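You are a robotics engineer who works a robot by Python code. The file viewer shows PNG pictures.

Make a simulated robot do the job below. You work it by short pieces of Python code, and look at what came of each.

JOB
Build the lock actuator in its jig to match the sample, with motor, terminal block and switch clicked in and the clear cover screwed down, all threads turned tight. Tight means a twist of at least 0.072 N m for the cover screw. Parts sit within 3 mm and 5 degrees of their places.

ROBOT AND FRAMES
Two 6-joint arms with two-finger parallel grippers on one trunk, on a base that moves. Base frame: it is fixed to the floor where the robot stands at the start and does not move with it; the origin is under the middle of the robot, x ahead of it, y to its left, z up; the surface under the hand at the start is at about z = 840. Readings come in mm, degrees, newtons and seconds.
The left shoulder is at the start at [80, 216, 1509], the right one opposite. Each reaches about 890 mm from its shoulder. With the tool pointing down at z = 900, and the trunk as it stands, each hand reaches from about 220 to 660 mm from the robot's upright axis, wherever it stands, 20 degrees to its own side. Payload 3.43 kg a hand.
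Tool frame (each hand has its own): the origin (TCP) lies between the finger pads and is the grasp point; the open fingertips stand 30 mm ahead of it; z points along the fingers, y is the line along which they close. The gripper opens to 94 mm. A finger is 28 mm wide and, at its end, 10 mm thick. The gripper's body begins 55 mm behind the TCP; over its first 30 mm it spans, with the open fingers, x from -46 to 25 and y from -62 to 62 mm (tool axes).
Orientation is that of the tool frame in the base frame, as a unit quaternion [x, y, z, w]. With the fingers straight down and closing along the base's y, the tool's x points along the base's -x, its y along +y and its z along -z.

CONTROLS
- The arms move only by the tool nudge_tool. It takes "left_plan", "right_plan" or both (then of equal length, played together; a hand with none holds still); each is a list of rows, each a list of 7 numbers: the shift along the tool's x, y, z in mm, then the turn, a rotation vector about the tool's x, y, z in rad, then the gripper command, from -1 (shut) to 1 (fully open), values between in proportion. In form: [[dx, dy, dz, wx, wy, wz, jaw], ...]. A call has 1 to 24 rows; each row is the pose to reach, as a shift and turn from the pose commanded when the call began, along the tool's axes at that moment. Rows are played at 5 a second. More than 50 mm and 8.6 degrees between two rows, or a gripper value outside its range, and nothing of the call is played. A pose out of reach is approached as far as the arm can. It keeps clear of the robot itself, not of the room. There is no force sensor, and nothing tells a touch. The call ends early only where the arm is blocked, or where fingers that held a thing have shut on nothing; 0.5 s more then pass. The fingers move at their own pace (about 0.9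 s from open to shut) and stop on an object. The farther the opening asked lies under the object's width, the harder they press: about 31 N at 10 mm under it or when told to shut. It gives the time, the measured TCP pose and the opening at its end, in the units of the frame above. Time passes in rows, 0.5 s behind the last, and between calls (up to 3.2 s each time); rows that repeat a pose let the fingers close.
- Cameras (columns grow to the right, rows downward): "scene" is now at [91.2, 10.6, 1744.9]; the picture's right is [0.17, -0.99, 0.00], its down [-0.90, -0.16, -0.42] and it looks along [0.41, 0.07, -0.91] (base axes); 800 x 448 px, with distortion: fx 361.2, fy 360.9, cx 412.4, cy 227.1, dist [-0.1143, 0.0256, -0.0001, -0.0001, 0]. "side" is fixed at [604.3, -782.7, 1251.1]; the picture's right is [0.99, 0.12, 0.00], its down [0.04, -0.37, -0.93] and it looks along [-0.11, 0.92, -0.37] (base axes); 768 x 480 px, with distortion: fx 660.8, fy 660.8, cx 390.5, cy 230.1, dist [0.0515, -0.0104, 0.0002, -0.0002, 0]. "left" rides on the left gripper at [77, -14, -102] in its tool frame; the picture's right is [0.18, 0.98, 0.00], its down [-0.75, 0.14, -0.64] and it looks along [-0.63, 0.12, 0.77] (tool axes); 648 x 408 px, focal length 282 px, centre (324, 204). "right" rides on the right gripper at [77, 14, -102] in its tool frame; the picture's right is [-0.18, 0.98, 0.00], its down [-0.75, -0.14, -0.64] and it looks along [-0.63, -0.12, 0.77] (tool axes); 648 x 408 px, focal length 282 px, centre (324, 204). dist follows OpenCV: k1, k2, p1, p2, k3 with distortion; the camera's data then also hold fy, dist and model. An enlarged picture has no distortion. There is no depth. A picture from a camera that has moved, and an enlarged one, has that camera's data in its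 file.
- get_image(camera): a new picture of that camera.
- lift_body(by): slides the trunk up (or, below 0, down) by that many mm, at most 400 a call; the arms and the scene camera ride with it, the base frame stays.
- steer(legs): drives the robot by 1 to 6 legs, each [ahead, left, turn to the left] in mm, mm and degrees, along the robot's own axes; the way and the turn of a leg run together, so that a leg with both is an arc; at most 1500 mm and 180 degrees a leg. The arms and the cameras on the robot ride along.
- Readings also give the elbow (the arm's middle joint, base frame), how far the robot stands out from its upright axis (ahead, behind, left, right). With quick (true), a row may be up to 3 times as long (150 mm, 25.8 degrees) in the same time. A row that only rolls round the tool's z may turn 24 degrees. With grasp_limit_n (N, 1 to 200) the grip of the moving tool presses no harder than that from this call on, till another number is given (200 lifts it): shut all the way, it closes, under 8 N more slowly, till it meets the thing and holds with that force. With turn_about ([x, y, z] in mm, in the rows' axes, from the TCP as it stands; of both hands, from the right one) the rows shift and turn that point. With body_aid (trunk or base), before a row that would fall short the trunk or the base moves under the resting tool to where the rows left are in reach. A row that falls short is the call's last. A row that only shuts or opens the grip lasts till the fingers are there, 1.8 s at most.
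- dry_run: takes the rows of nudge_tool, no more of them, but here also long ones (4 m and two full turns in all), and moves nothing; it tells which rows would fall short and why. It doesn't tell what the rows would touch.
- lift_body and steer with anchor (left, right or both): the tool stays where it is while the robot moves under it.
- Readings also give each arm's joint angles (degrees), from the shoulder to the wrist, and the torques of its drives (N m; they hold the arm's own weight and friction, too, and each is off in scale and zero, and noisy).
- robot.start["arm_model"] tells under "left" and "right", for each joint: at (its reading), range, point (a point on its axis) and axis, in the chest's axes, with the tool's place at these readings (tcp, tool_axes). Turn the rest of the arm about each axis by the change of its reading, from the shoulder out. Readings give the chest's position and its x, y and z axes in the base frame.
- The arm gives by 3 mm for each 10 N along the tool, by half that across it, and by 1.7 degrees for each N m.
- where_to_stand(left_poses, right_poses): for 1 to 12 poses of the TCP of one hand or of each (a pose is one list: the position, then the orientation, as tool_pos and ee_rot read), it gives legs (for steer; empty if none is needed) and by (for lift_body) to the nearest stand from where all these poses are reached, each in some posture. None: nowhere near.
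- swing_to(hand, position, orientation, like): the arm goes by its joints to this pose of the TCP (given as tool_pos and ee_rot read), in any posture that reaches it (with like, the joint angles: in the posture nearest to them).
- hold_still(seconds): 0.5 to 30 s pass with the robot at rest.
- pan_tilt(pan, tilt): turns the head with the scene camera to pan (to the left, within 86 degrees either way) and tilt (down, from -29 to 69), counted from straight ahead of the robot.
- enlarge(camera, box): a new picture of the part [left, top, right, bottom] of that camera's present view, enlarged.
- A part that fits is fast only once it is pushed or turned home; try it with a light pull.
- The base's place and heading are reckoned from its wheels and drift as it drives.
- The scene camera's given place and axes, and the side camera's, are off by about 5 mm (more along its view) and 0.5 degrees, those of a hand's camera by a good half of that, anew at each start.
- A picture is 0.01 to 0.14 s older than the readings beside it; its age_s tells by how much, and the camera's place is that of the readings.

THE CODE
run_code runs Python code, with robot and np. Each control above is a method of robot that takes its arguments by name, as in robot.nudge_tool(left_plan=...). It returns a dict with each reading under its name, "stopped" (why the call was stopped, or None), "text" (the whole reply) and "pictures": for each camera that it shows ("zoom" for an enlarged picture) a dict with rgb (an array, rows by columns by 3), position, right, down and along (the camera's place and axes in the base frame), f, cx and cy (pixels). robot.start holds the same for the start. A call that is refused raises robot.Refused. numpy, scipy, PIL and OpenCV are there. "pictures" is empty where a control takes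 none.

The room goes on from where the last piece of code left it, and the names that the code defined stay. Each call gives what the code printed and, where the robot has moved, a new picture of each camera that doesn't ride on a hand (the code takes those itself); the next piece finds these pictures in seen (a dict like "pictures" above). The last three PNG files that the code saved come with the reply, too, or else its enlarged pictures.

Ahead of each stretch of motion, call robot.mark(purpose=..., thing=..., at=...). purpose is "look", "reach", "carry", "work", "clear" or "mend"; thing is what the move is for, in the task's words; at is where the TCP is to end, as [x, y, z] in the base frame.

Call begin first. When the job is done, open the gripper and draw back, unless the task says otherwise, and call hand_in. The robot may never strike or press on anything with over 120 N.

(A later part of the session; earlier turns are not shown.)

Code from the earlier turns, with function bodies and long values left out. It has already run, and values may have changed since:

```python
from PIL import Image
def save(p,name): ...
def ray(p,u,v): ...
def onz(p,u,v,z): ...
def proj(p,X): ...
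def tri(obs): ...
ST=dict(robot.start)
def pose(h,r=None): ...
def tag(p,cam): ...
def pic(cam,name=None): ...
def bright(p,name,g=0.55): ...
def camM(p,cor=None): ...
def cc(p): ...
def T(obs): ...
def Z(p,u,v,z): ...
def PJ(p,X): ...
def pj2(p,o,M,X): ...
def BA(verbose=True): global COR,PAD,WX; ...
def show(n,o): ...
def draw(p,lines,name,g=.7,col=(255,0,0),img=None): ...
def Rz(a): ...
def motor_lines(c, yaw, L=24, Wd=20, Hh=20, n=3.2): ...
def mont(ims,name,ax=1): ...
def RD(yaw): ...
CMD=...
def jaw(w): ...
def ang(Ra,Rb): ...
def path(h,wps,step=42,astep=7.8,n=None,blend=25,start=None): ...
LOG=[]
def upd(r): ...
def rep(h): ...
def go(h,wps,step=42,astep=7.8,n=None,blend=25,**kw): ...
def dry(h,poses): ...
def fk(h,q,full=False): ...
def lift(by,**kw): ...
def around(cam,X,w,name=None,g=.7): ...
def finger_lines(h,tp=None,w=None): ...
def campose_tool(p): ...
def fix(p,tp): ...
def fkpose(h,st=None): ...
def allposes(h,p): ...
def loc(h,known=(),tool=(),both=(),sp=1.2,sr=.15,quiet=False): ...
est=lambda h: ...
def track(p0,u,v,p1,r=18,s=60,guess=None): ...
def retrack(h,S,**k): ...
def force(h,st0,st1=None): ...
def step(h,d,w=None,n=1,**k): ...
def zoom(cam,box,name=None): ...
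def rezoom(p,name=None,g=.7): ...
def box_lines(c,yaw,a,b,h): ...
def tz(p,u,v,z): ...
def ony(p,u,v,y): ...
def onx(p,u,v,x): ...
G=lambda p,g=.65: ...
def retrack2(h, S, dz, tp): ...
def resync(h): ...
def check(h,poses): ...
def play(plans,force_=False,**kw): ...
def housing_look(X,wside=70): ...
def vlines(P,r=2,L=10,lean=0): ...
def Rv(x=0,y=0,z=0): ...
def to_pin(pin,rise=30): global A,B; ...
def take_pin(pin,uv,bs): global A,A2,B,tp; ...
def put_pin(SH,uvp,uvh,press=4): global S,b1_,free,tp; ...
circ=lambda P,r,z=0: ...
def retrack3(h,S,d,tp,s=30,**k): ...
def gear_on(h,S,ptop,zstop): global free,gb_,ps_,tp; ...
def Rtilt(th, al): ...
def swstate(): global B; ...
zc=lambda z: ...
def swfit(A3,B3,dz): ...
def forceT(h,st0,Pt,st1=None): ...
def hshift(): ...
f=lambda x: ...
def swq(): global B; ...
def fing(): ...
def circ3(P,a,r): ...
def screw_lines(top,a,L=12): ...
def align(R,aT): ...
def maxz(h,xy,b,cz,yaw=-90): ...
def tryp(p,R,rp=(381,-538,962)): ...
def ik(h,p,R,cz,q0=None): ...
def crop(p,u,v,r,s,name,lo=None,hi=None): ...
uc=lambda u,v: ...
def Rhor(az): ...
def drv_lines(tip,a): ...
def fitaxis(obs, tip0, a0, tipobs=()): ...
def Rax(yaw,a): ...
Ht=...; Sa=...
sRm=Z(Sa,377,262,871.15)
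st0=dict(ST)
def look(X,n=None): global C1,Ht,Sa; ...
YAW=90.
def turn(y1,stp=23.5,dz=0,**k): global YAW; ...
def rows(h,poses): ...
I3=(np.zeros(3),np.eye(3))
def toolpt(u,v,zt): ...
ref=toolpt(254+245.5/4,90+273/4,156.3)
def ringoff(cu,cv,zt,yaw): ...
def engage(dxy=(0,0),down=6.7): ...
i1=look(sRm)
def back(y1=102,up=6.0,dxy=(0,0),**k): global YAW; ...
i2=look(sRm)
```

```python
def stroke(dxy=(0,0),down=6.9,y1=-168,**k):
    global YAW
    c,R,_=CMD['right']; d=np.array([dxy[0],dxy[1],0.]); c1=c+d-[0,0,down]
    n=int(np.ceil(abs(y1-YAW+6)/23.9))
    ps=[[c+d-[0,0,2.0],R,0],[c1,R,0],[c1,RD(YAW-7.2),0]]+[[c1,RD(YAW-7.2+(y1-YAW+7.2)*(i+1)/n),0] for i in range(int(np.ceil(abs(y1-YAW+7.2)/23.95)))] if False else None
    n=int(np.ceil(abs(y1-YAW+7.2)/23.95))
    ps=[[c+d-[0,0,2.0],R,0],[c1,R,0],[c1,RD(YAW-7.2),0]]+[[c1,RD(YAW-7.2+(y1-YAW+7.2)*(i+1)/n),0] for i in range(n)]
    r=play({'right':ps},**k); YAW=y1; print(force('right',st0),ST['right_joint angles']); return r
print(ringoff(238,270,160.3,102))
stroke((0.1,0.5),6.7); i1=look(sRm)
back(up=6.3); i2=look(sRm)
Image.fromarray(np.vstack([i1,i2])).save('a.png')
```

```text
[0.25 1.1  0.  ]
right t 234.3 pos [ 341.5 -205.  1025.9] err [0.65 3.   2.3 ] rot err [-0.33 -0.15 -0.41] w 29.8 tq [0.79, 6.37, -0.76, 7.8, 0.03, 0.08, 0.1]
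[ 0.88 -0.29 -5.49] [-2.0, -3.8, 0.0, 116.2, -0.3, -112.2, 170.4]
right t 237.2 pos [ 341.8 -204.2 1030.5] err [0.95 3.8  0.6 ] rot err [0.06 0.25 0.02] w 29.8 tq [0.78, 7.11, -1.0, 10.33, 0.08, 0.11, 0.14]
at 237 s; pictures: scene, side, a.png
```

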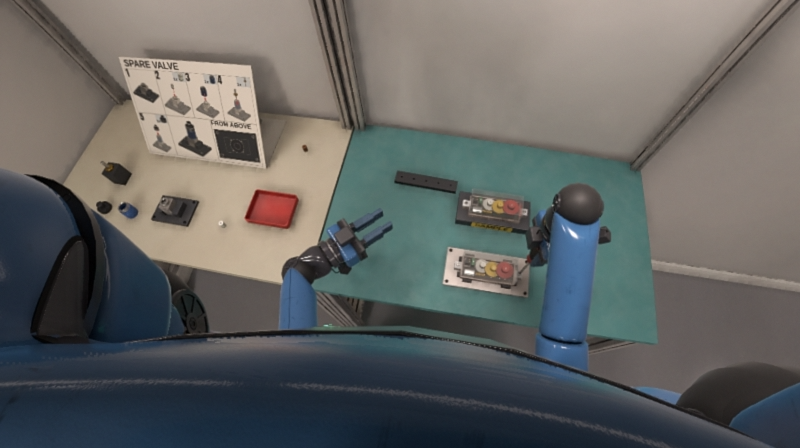

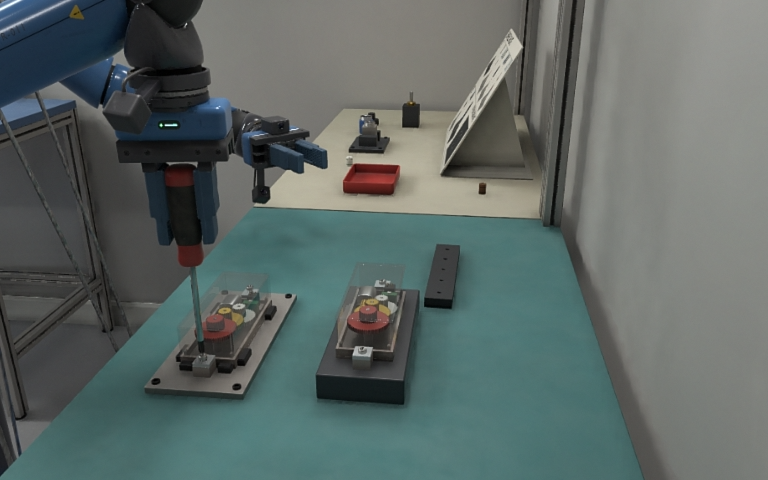

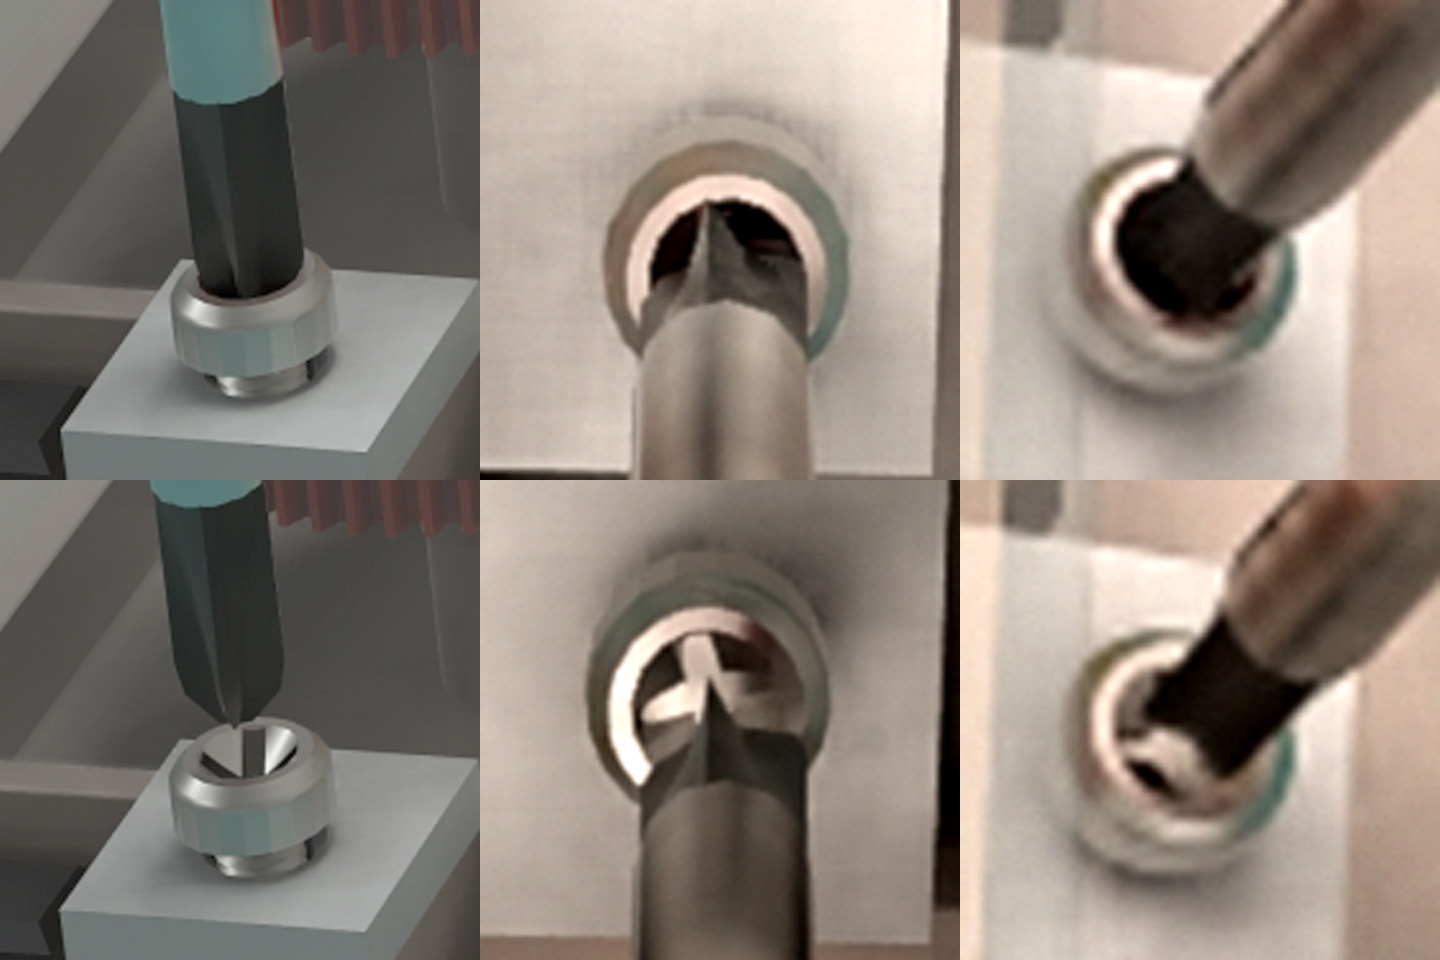

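```python
print(ringoff(228,225,161.2,102))
stroke((0.3,0.0),7.2); i1=look(sRm)
back(up=6.3); i2=look(sRm)
Image.fromarray(np.vstack([i1,i2])).save('a.png')
```

```text
[ 0.65 -0.22  0.  ]
right t 240.5 pos [ 342.  -203.9 1024.2] err [0.85 4.1  1.5 ] rot err [-0.37  0.19 -0.29] w 29.8 tq [2.07, 4.49, -0.98, 7.29, 0.25, 0.33, 0.09]
[ 1.7   0.08 -9.03] [-2.2, -3.6, 0.0, 115.7, -0.5, -112.3, 170.4]
right t 243.5 pos [ 342.6 -205.  1029.4] err [1.45 3.   0.4 ] rot err [-0.16 -0.02 -0.07] w 29.8 tq [1.32, 7.14, -1.51, 10.49, 0.07, 0.02, 0.12]
at 244 s; pictures: scene, side, a.png
```

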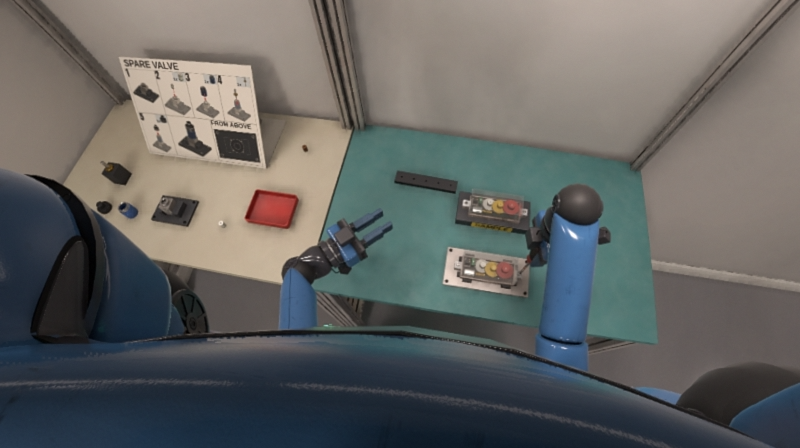

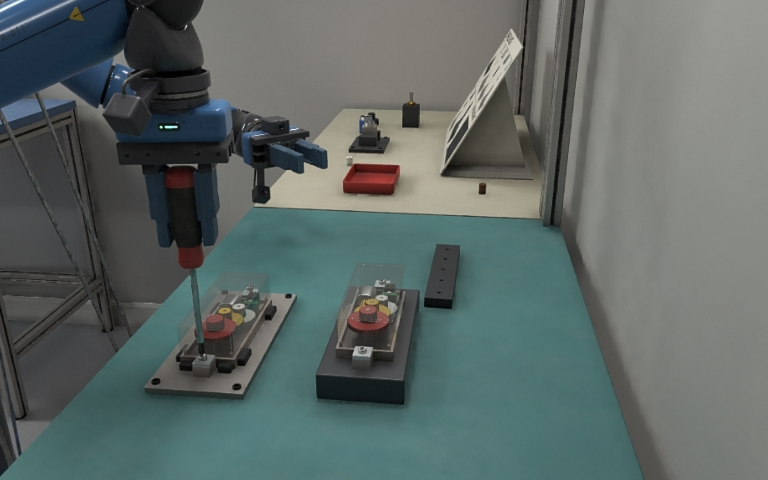

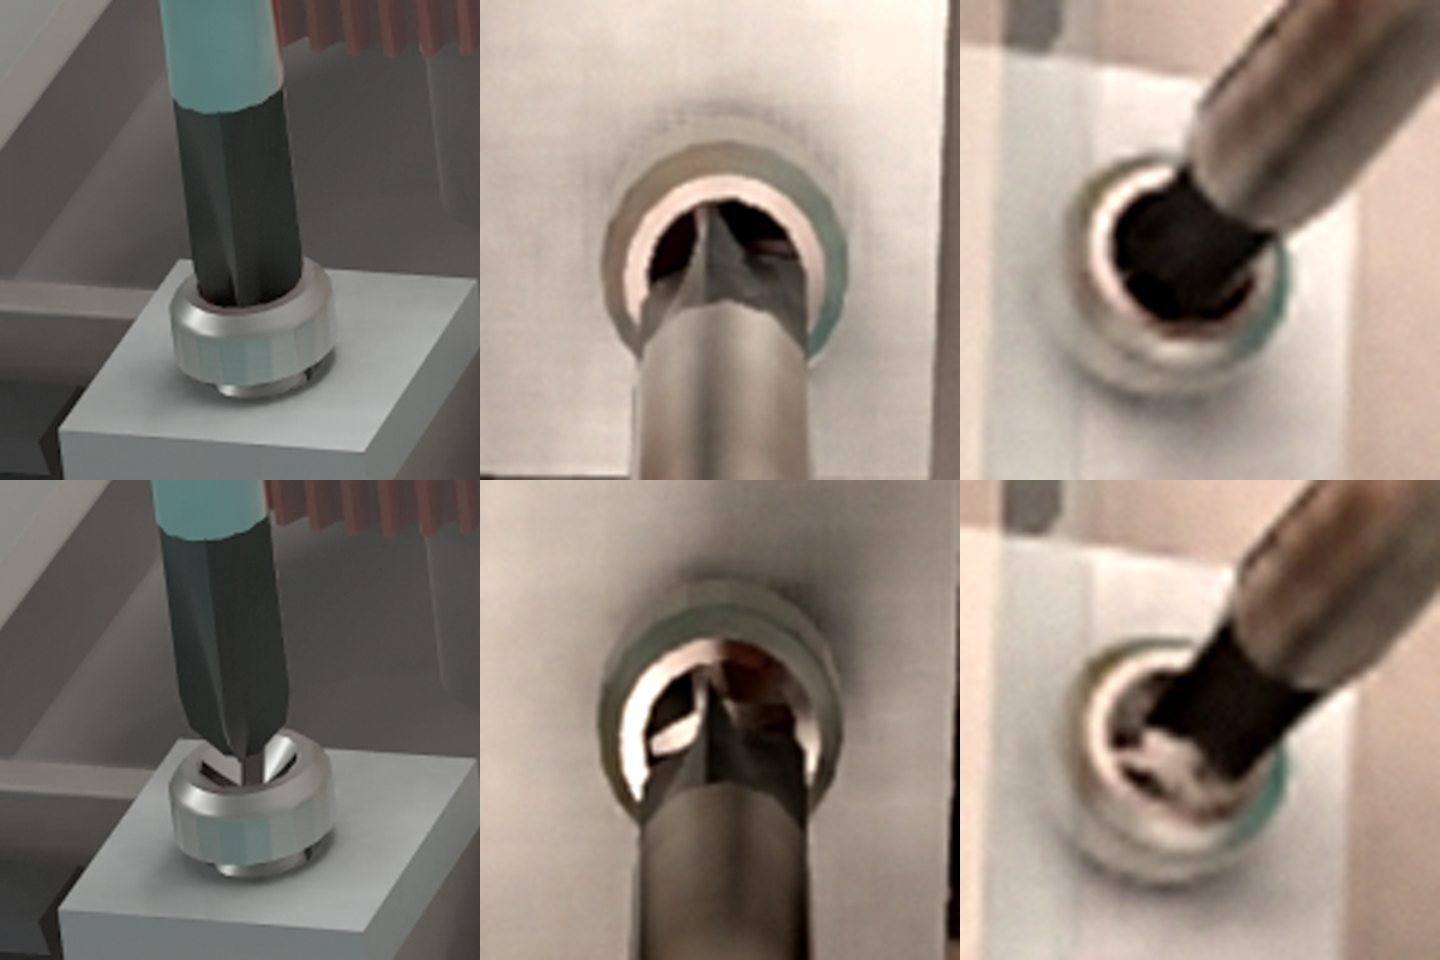

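```python
def cropuv(X):
    u,v=PJ(Sa,sRm); return (PJ(Sa,np.array(X))-[int(u)-200,int(v)-200])*1.2
up_=np.array([0,0,1.])
print('seated lower edge',cropuv(circ3(np.array([342.0,-206.1,862.8]),up_,4.5))[:,1].max(),'hole lower edge',cropuv(circ3(np.array([342.0,-206.1,862.8]),up_,3.3))[:,1].max(),'1mm up',cropuv(circ3(np.array([342.0,-206.1,863.8]),up_,4.5))[:,1].max())
stroke((0.0,0.1),6.8); i1=look(sRm)
back(up=6.3); i2=look(sRm)
Image.fromarray(np.vstack([i1,i2])).save('a.png')
```

```text
seated lower edge 407.17489550450125 hole lower edge 395.60305700639753 1mm up 392.2328530792867
right t 246.7 pos [ 342.1 -205.2 1023. ] err [0.95 2.7  0.8 ] rot err [-0.1  -0.13  0.06] w 29.8 tq [1.42, 5.72, -0.96, 6.77, 0.18, 0.36, 0.17]
[ 2.22  0.12 -9.41] [-1.9, -3.7, 0.0, 115.8, -0.2, -112.0, 169.8]
right t 249.8 pos [ 342.2 -205.5 1027.6] err [ 1.05  2.4  -0.9 ] rot err [0.   0.   0.02] w 29.8 tq [2.11, 7.47, -1.12, 9.58, 0.19, 0.04, 0.12]
at 250 s; pictures: scene, side, a.png
```

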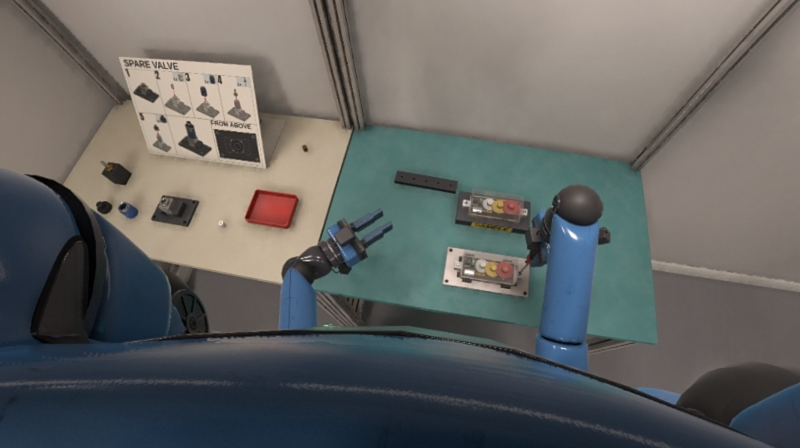

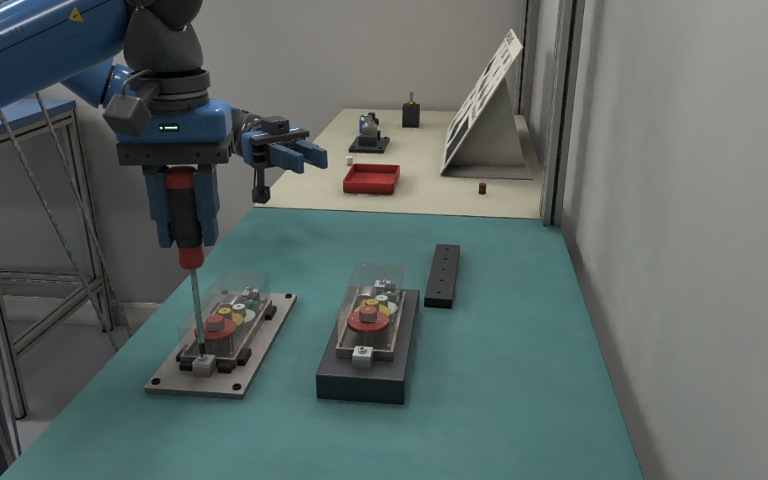

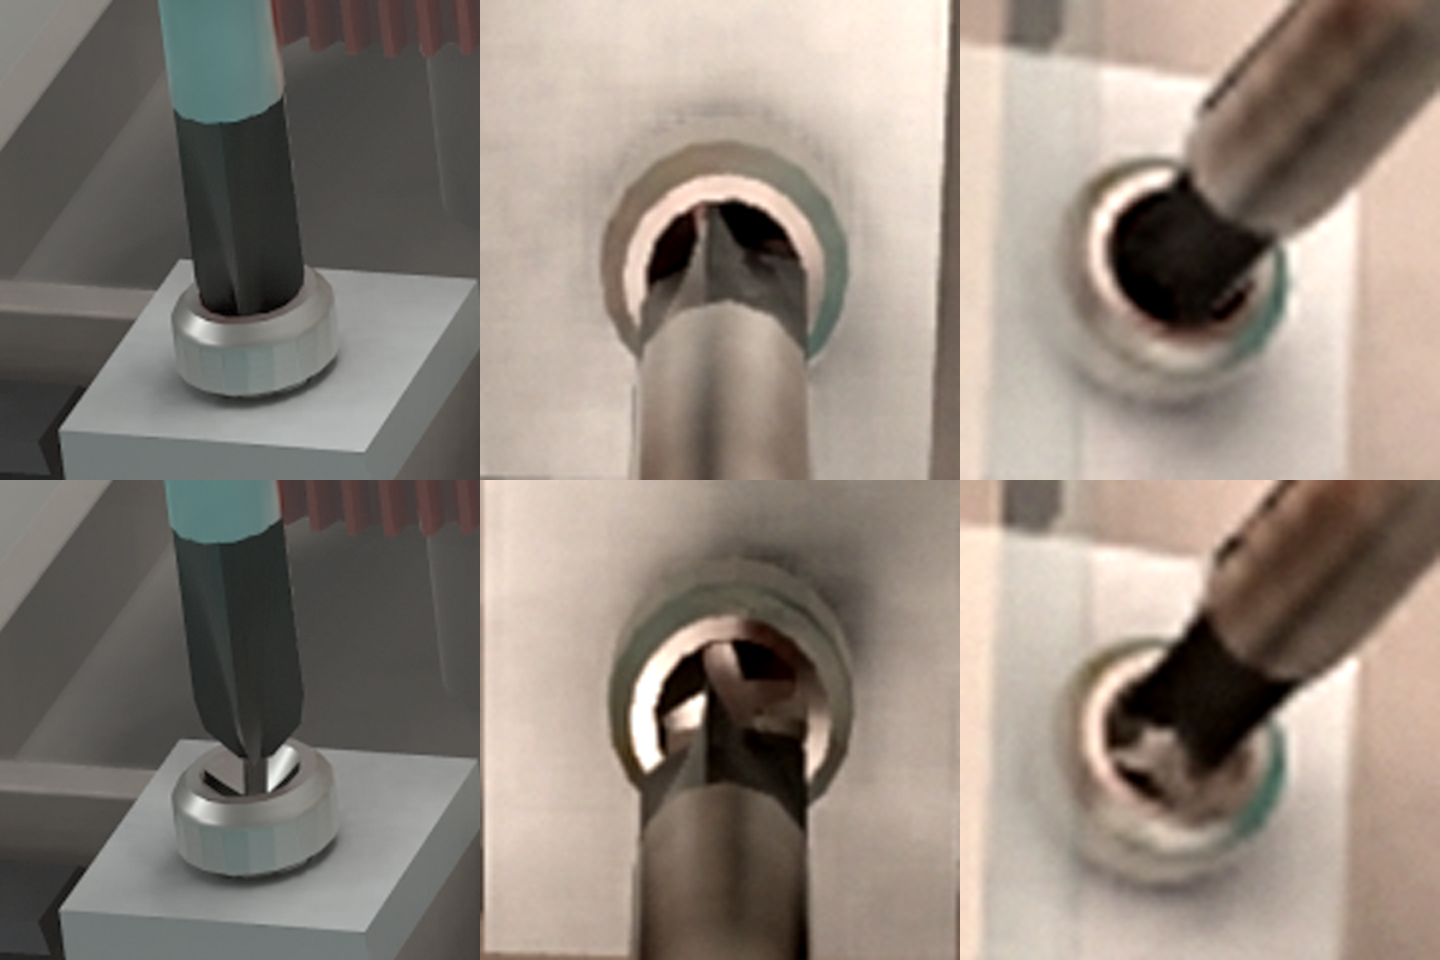

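```python
r=robot.get_image(camera='right'); print([k for k in r], r['text'][:300])
r=robot.dry_run(right_plan=[[0,0,0,0,0,0,-1]]); print([k for k in r], r['text'][:300])
t7=[(l[1]['right_joint torques'][6],l[1]['right_joint angles'][6]) for l in LOG[-60:]]
a=np.array(t7); print(a[:,0].mean(),a[:,0].std()); print(a[-16:].T)
```

```text
['stopped', 'text', 'taken', 'pictures'] taken
['stopped', 'text', 'every row is in reach', 'pictures'] every row is in reach
0.11900000000000001 0.04456081986079999
[[   0.17    0.02    0.19    0.14    0.07    0.1     0.19    0.12    0.17    0.17    0.1     0.14    0.09    0.12    0.17    0.12]
 [ -88.2   -87.8   -87.9     1.8   170.4   170.2   -99.9   -99.6   170.1  -100.    170.4  -100.1   170.4  -100.    169.8  -100.1 ]]
at 250 s; pictures: scene, side
```

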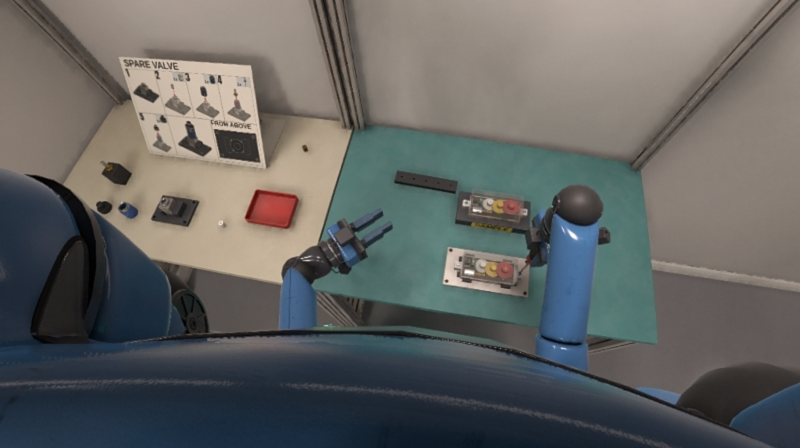

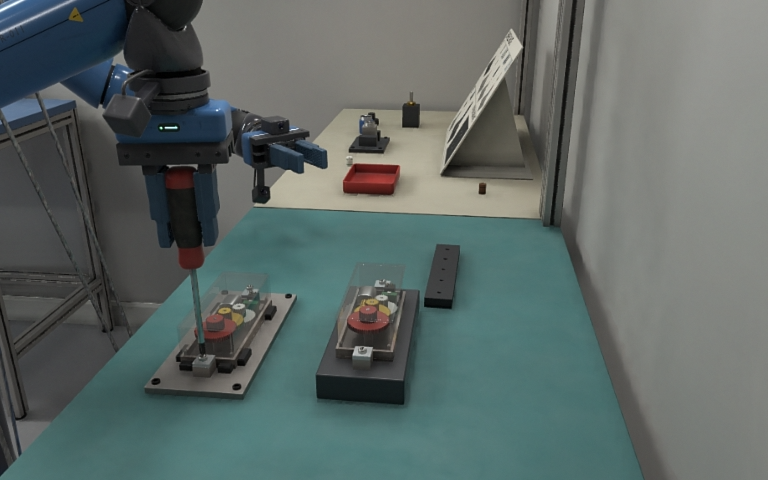

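```python
tq7=lambda: ST['right_joint torques'][6]-0.12
stroke((-0.1,0.0),7.2,y1=-72); print('tq',tq7()); ims=[look(sRm)]
for y in (-120,-168):
    if tq7()>0.11: break
    turn(y,stp=24); print('tq',tq7(),force('right',st0)); ims.append(look(sRm))
Image.fromarray(np.vstack(ims[-2:])).save('a.png')
```

```text
right t 252.1 pos [ 342.7 -204.6 1023.9] err [1.65 3.3  2.6 ] rot err [-0.32 -0.05  0.23] w 29.8 tq [1.0, 4.77, -0.88, 6.86, 0.51, 0.12, 0.16]
[ 0.85  1.71 -9.16] [-2.1, -3.7, 0.0, 115.7, -0.5, -112.0, 73.8]
tq 0.04000000000000001
right t 253.0 pos [ 342.2 -204.7 1023.8] err [1.15 3.2  2.5 ] rot err [-0.31  0.08  0.  ] w 29.8 tq [0.43, 5.99, -0.71, 6.53, 0.13, -0.05, 0.11]
tq -0.009999999999999995 [ 0.45  0.29 -8.43]
right t 253.9 pos [ 342.  -204.3 1023.7] err [0.95 3.6  2.4 ] rot err [-0.58  0.05 -0.07] w 29.8 tq [0.49, 5.11, -0.75, 6.78, 0.35, 0.12, 0.21]
tq 0.09 [ 0.95  1.24 -9.08]
at 254 s; pictures: scene, side, a.png
```

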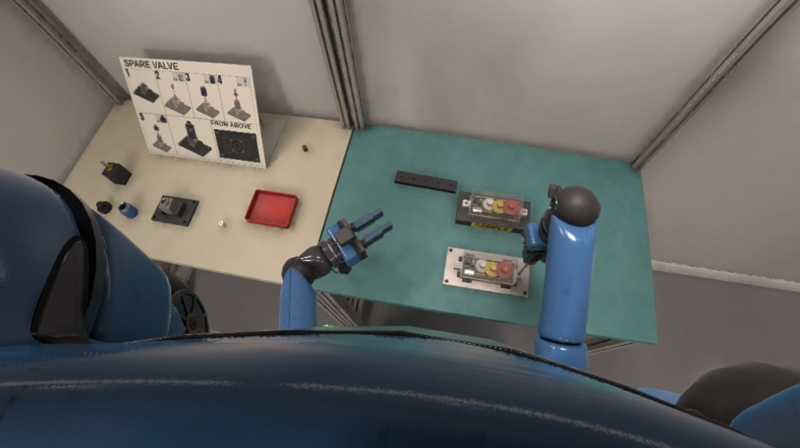

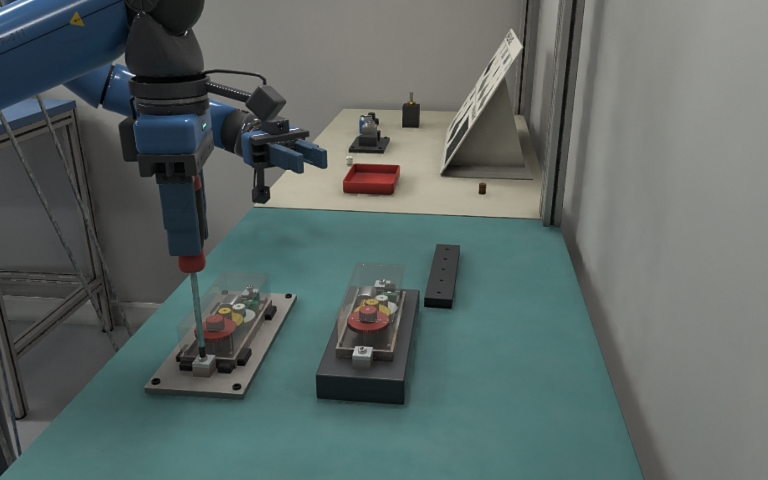

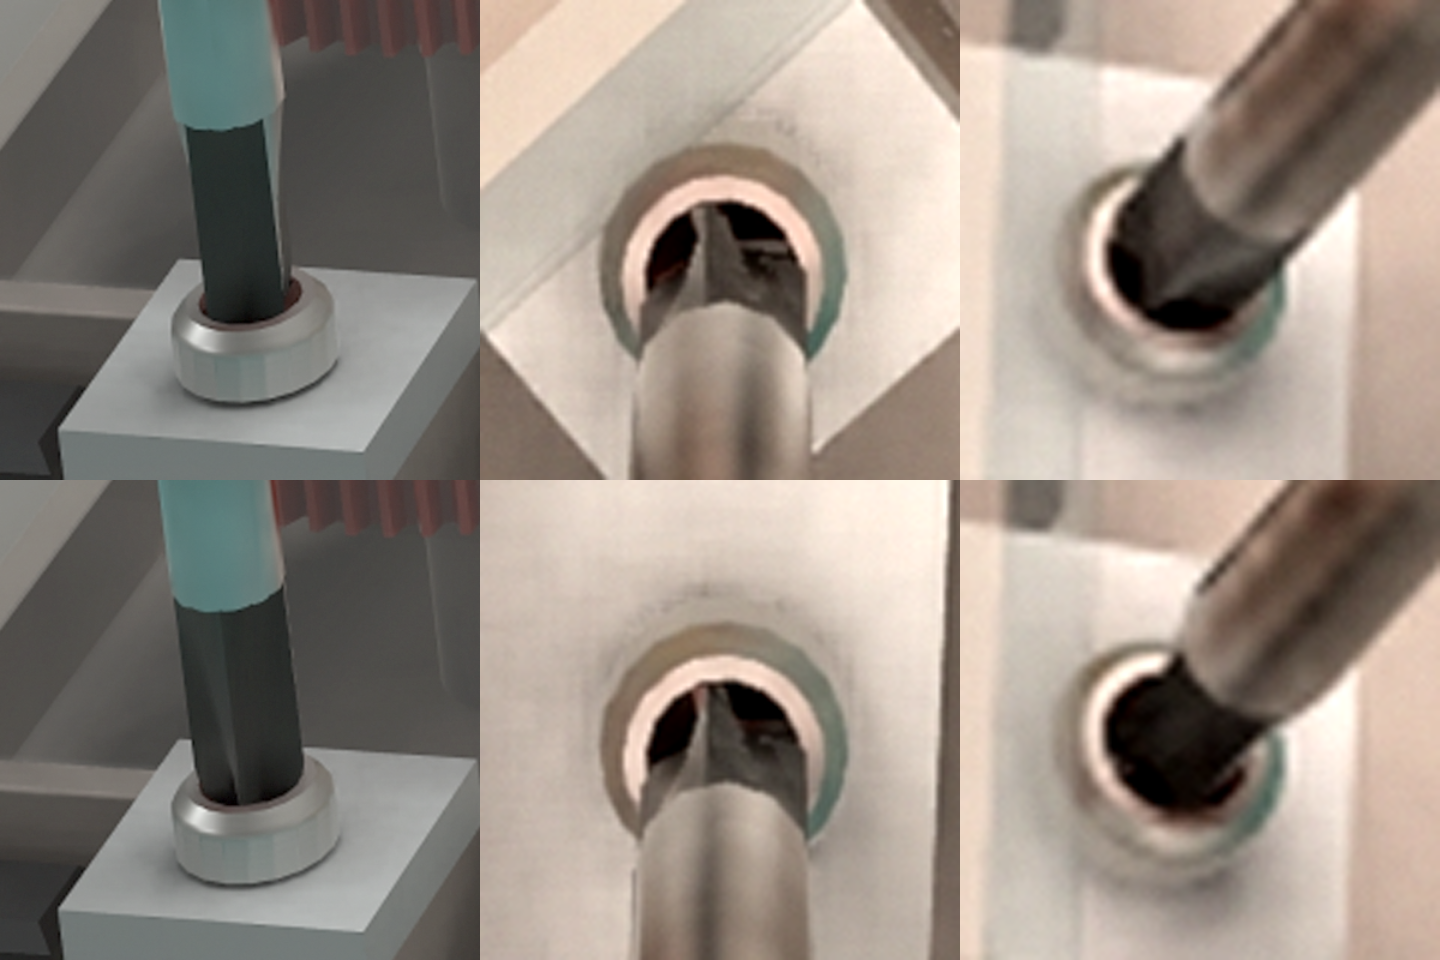

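```python
back(up=6.6); i1=look(sRm,'a.png')
```

```text
right t 256.9 pos [ 342.5 -202.9 1029.4] err [1.45 5.   1.5 ] rot err [-0.09  0.07 -0.14] w 29.8 tq [0.97, 6.57, -0.88, 10.19, 0.12, 0.05, 0.18]
at 257 s; pictures: scene, side, a.png
```

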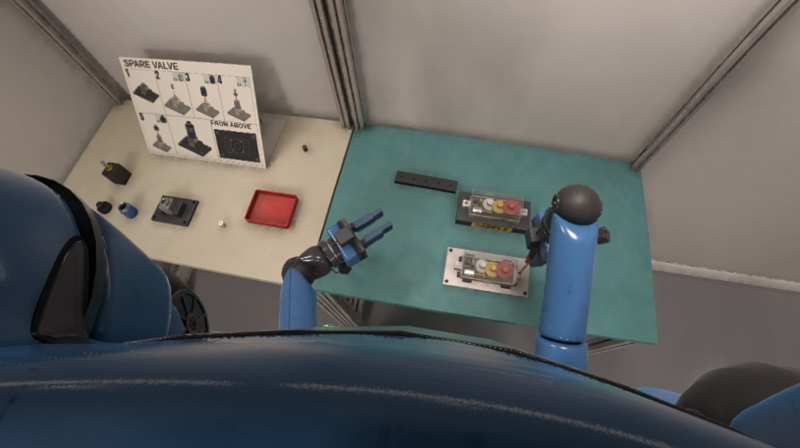

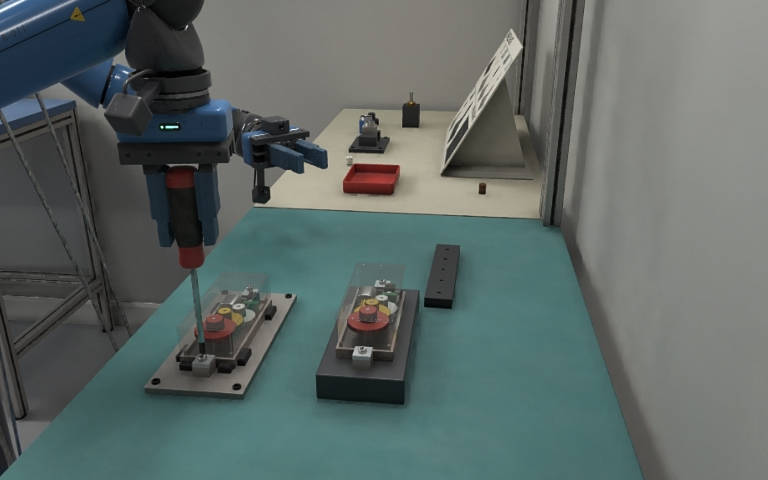

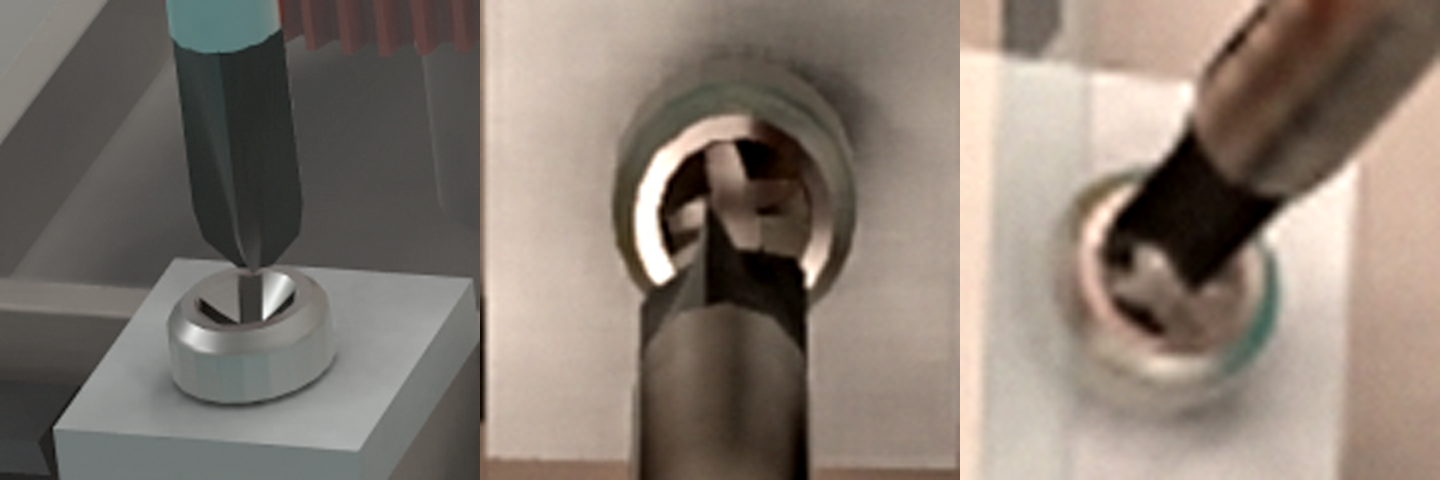

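```python
print(ringoff(254,212,161,102))
stroke((-0.2,-0.4),8.9,y1=80); TQ=[(YAW,tq7())]; print('tq',tq7())
while YAW>-60 and TQ[-1][1]<0.13 and not (len(TQ)>1 and TQ[-1][1]+TQ[-2][1]>0.18):
    turn(YAW-14,quiet=True); TQ.append((YAW,tq7())); print(YAW,'tq',round(tq7(),2),force('right',st0),ST['right_joint angles'][6],ST['right_width'],ST['right_tool_pos'])
look(sRm,'a.png');
```

```text
[-0.3  -0.75  0.  ]
right t 258.2 pos [ 342.4 -205.1 1022.7] err [1.55 3.2  3.7 ] rot err [0.01 0.16 0.02] w 29.8 tq [0.49, 4.3, -1.42, 4.13, 0.16, 0.25, 0.16]
[  1.93   0.48 -16.54] [-1.8, -3.6, 0.0, 115.5, 0.0, -112.0, -78.3]
tq 0.04000000000000001
66 tq -0.04 [  1.57   0.31 -15.04] -64.1 29.8 [342.2, -203.6, 1023.6]
52 tq -0.01 [  1.02   1.9  -15.36] -49.9 29.8 [342.3, -203.7, 1023.6]
38 tq 0.07 [  1.12   0.15 -12.52] -36.2 29.8 [342.1, -206.5, 1024.5]
24 tq -0.03 [  1.82   0.09 -15.05] -22.2 29.8 [342.0, -206.2, 1024.4]
10 tq 0.07 [  0.92  -0.01 -15.26] -8.1 29.8 [341.3, -203.8, 1023.4]
-4 tq 0.0 [  0.68   1.79 -14.35] 5.9 29.8 [341.3, -204.1, 1023.4]
-18 tq 0.03 [  0.69   1.56 -13.41] 19.7 29.8 [341.4, -204.3, 1023.3]
-32 tq 0.03 [  1.67   2.32 -12.9 ] 33.7 29.8 [341.7, -204.7, 1023.3]
-46 tq -0.01 [  0.68   1.69 -12.  ] 47.8 29.8 [341.6, -205.0, 1023.3]
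-60 tq 0.0 [  1.09   0.9  -11.61] 62.0 29.8 [342.6, -204.0, 1021.9]
at 264 s; pictures: scene, side, a.png
```

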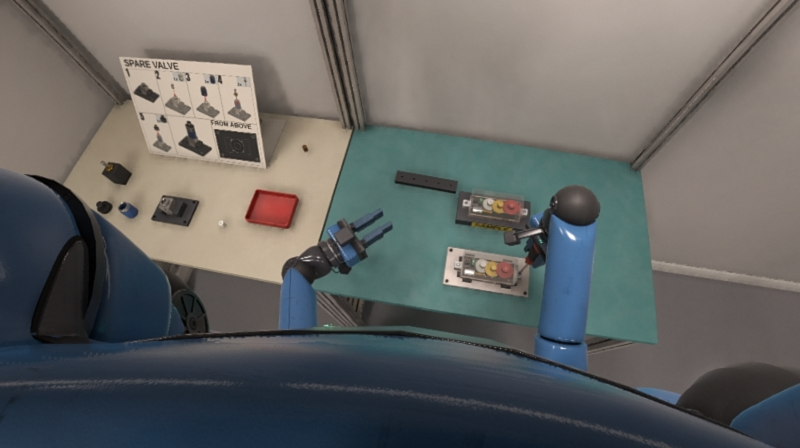

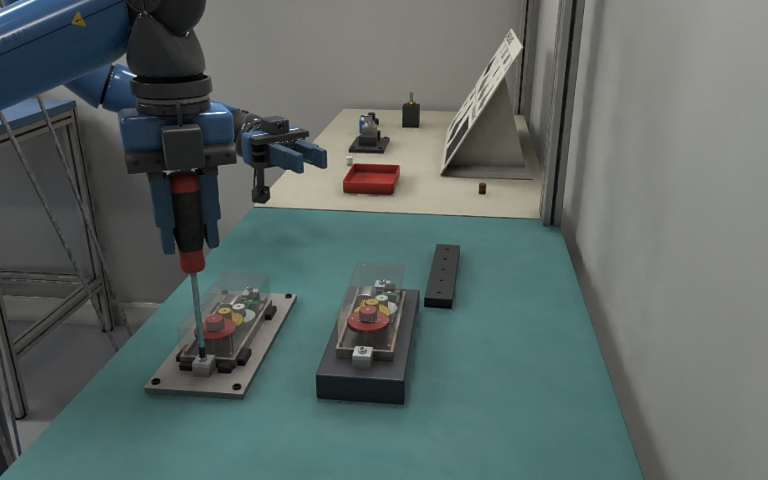

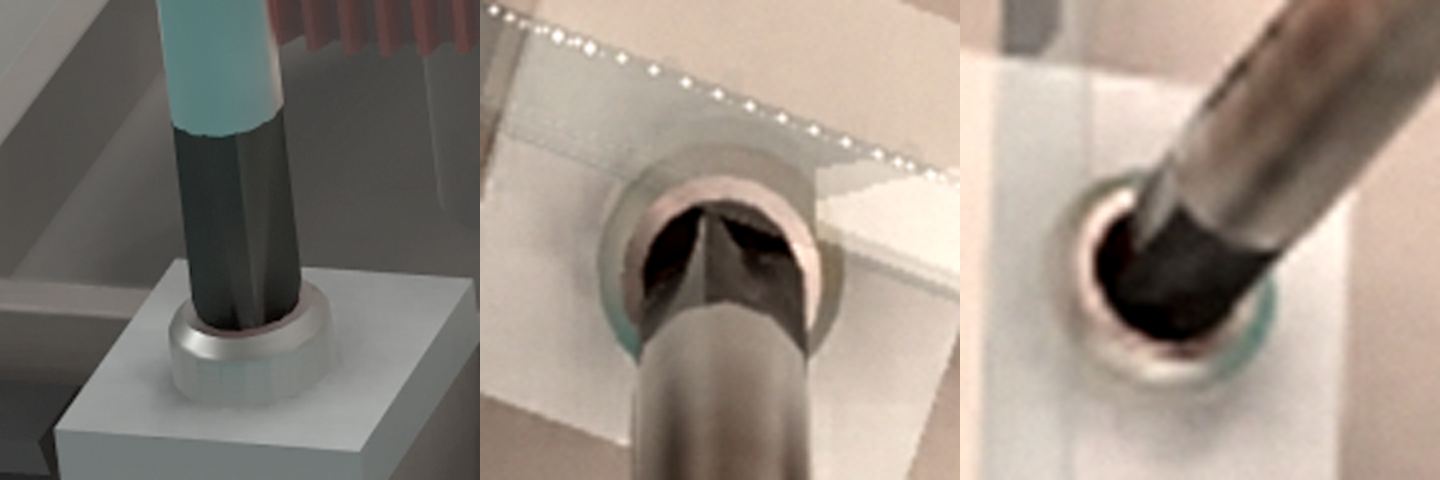

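```python
Q1=around('side',[342,-206,865],24); Q2=around('side',WX['sscrR']-[0,0,2],24)
bright(Q1,'a.png',.8); bright(Q2,'b.png',.8)
print(Q1['f'],Q2['f'])
```

```text
10144.6 10144.6
at 264 s; pictures: a.png, b.png
```

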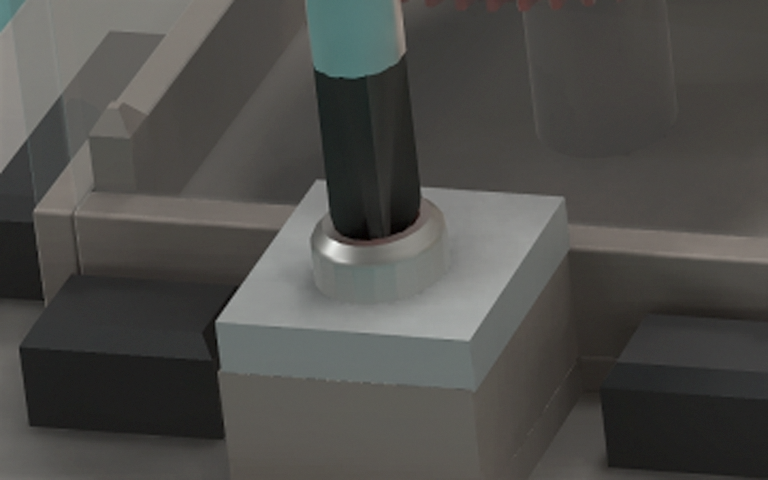

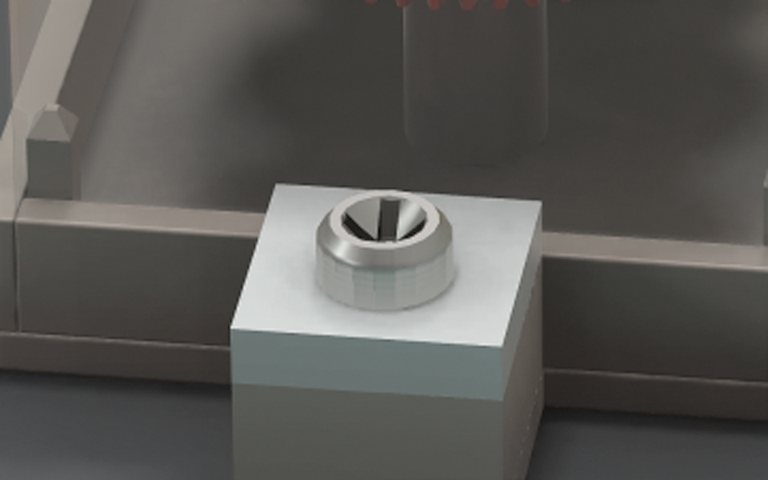

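```python
ims=[]
step('right',[0,0,-0.8],quiet=True) if False else None
TQ=[(YAW,tq7())]
while YAW>-105 and TQ[-1][1]<0.13 and not (len(TQ)>1 and TQ[-1][1]+TQ[-2][1]>0.18):
    turn(YAW-8,dz=-0.2,quiet=True); TQ.append((YAW,tq7())); print(YAW,'tq',round(tq7(),2),force('right',st0),ST['right_joint angles'][6],ST['right_width'],ST['right_tool_pos'])
    ims.append(look(sRm))
Image.fromarray(np.vstack([ims[0],ims[-1]])).save('a.png')
```

```text
-68 tq 0.01 [  1.87   0.28 -13.32] 70.0 29.8 [342.1, -204.3, 1021.8]
-76 tq 0.01 [  1.53   1.92 -15.39] 77.8 29.8 [341.4, -205.1, 1022.1]
-84 tq 0.04 [  1.6    1.63 -12.58] 85.9 29.8 [341.4, -204.3, 1022.9]
-92 tq 0.04 [  0.49   1.57 -13.96] 93.9 29.8 [340.9, -205.4, 1023.3]
-100 tq 0.04 [  1.09   1.79 -15.92] 101.9 29.8 [340.7, -205.0, 1023.3]
-108 tq 0.08 [  1.7    1.87 -17.75] 109.8 29.8 [340.8, -205.3, 1023.3]
at 267 s; pictures: scene, side, a.png
```

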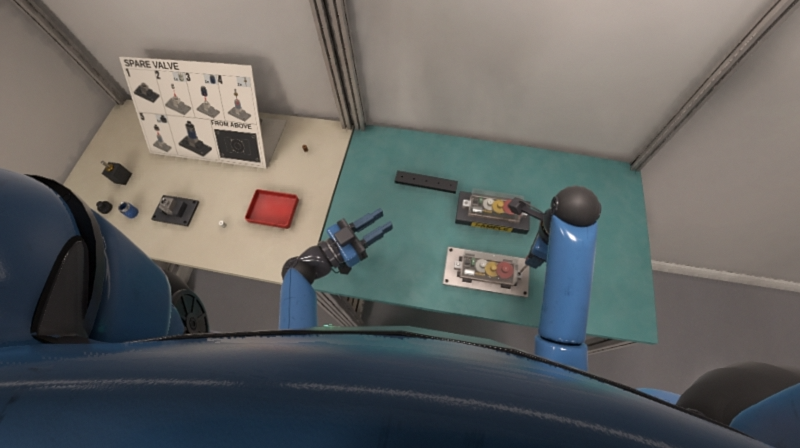

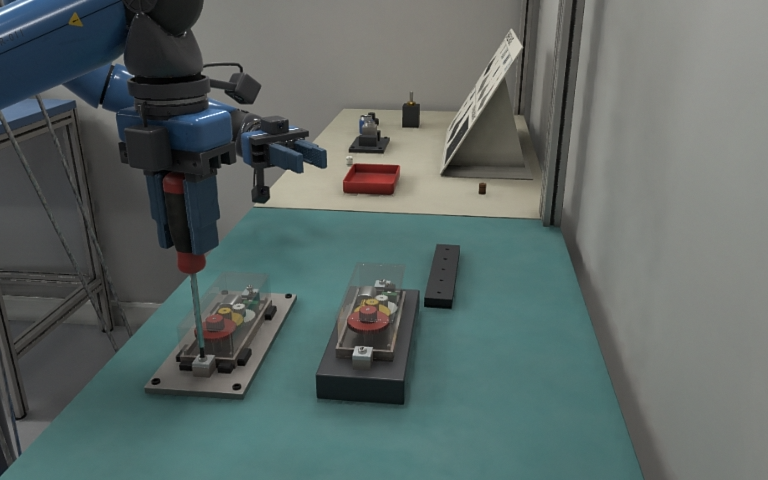

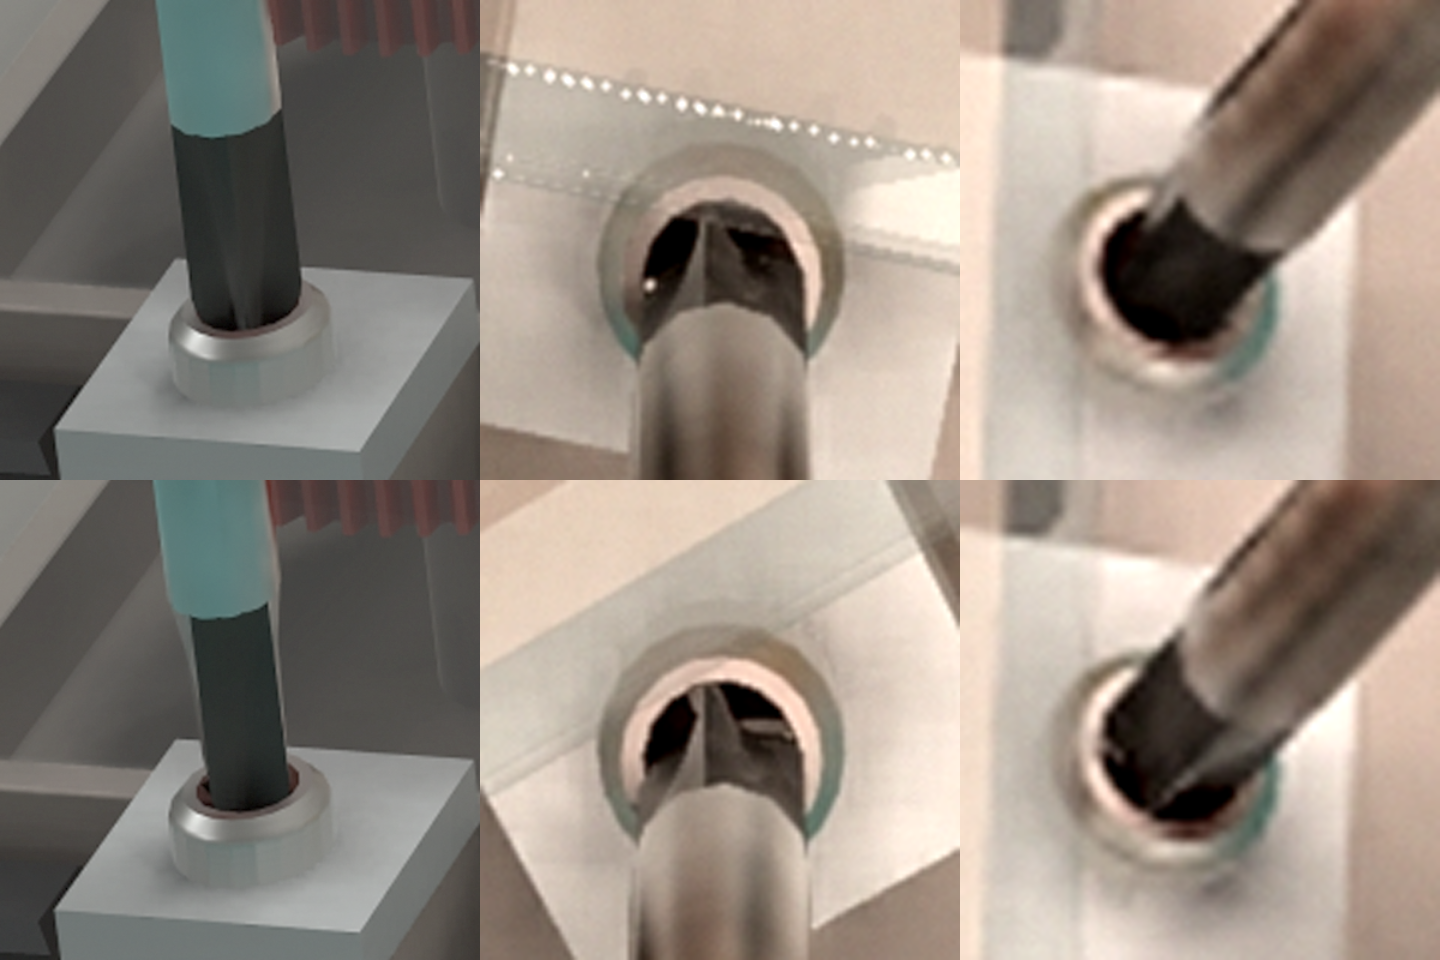

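```python
ims=[]
TQ=[(YAW,tq7())]
while YAW>-165 and TQ[-1][1]<0.18 and not (len(TQ)>1 and TQ[-1][1]+TQ[-2][1]>0.27):
    turn(YAW-10,quiet=True); TQ.append((YAW,tq7())); print(YAW,'tq',round(tq7(),2),force('right',st0),ST['right_joint angles'][6],ST['right_width'],ST['right_tool_pos'])
    ims.append(look(sRm))
Image.fromarray(np.vstack([ims[0],ims[-1]])).save('a.png')
```

```text
-118 tq 0.19 [  1.83   1.88 -18.16] 119.4 29.8 [341.3, -205.2, 1023.2]
at 268 s; pictures: scene, side, a.png
```

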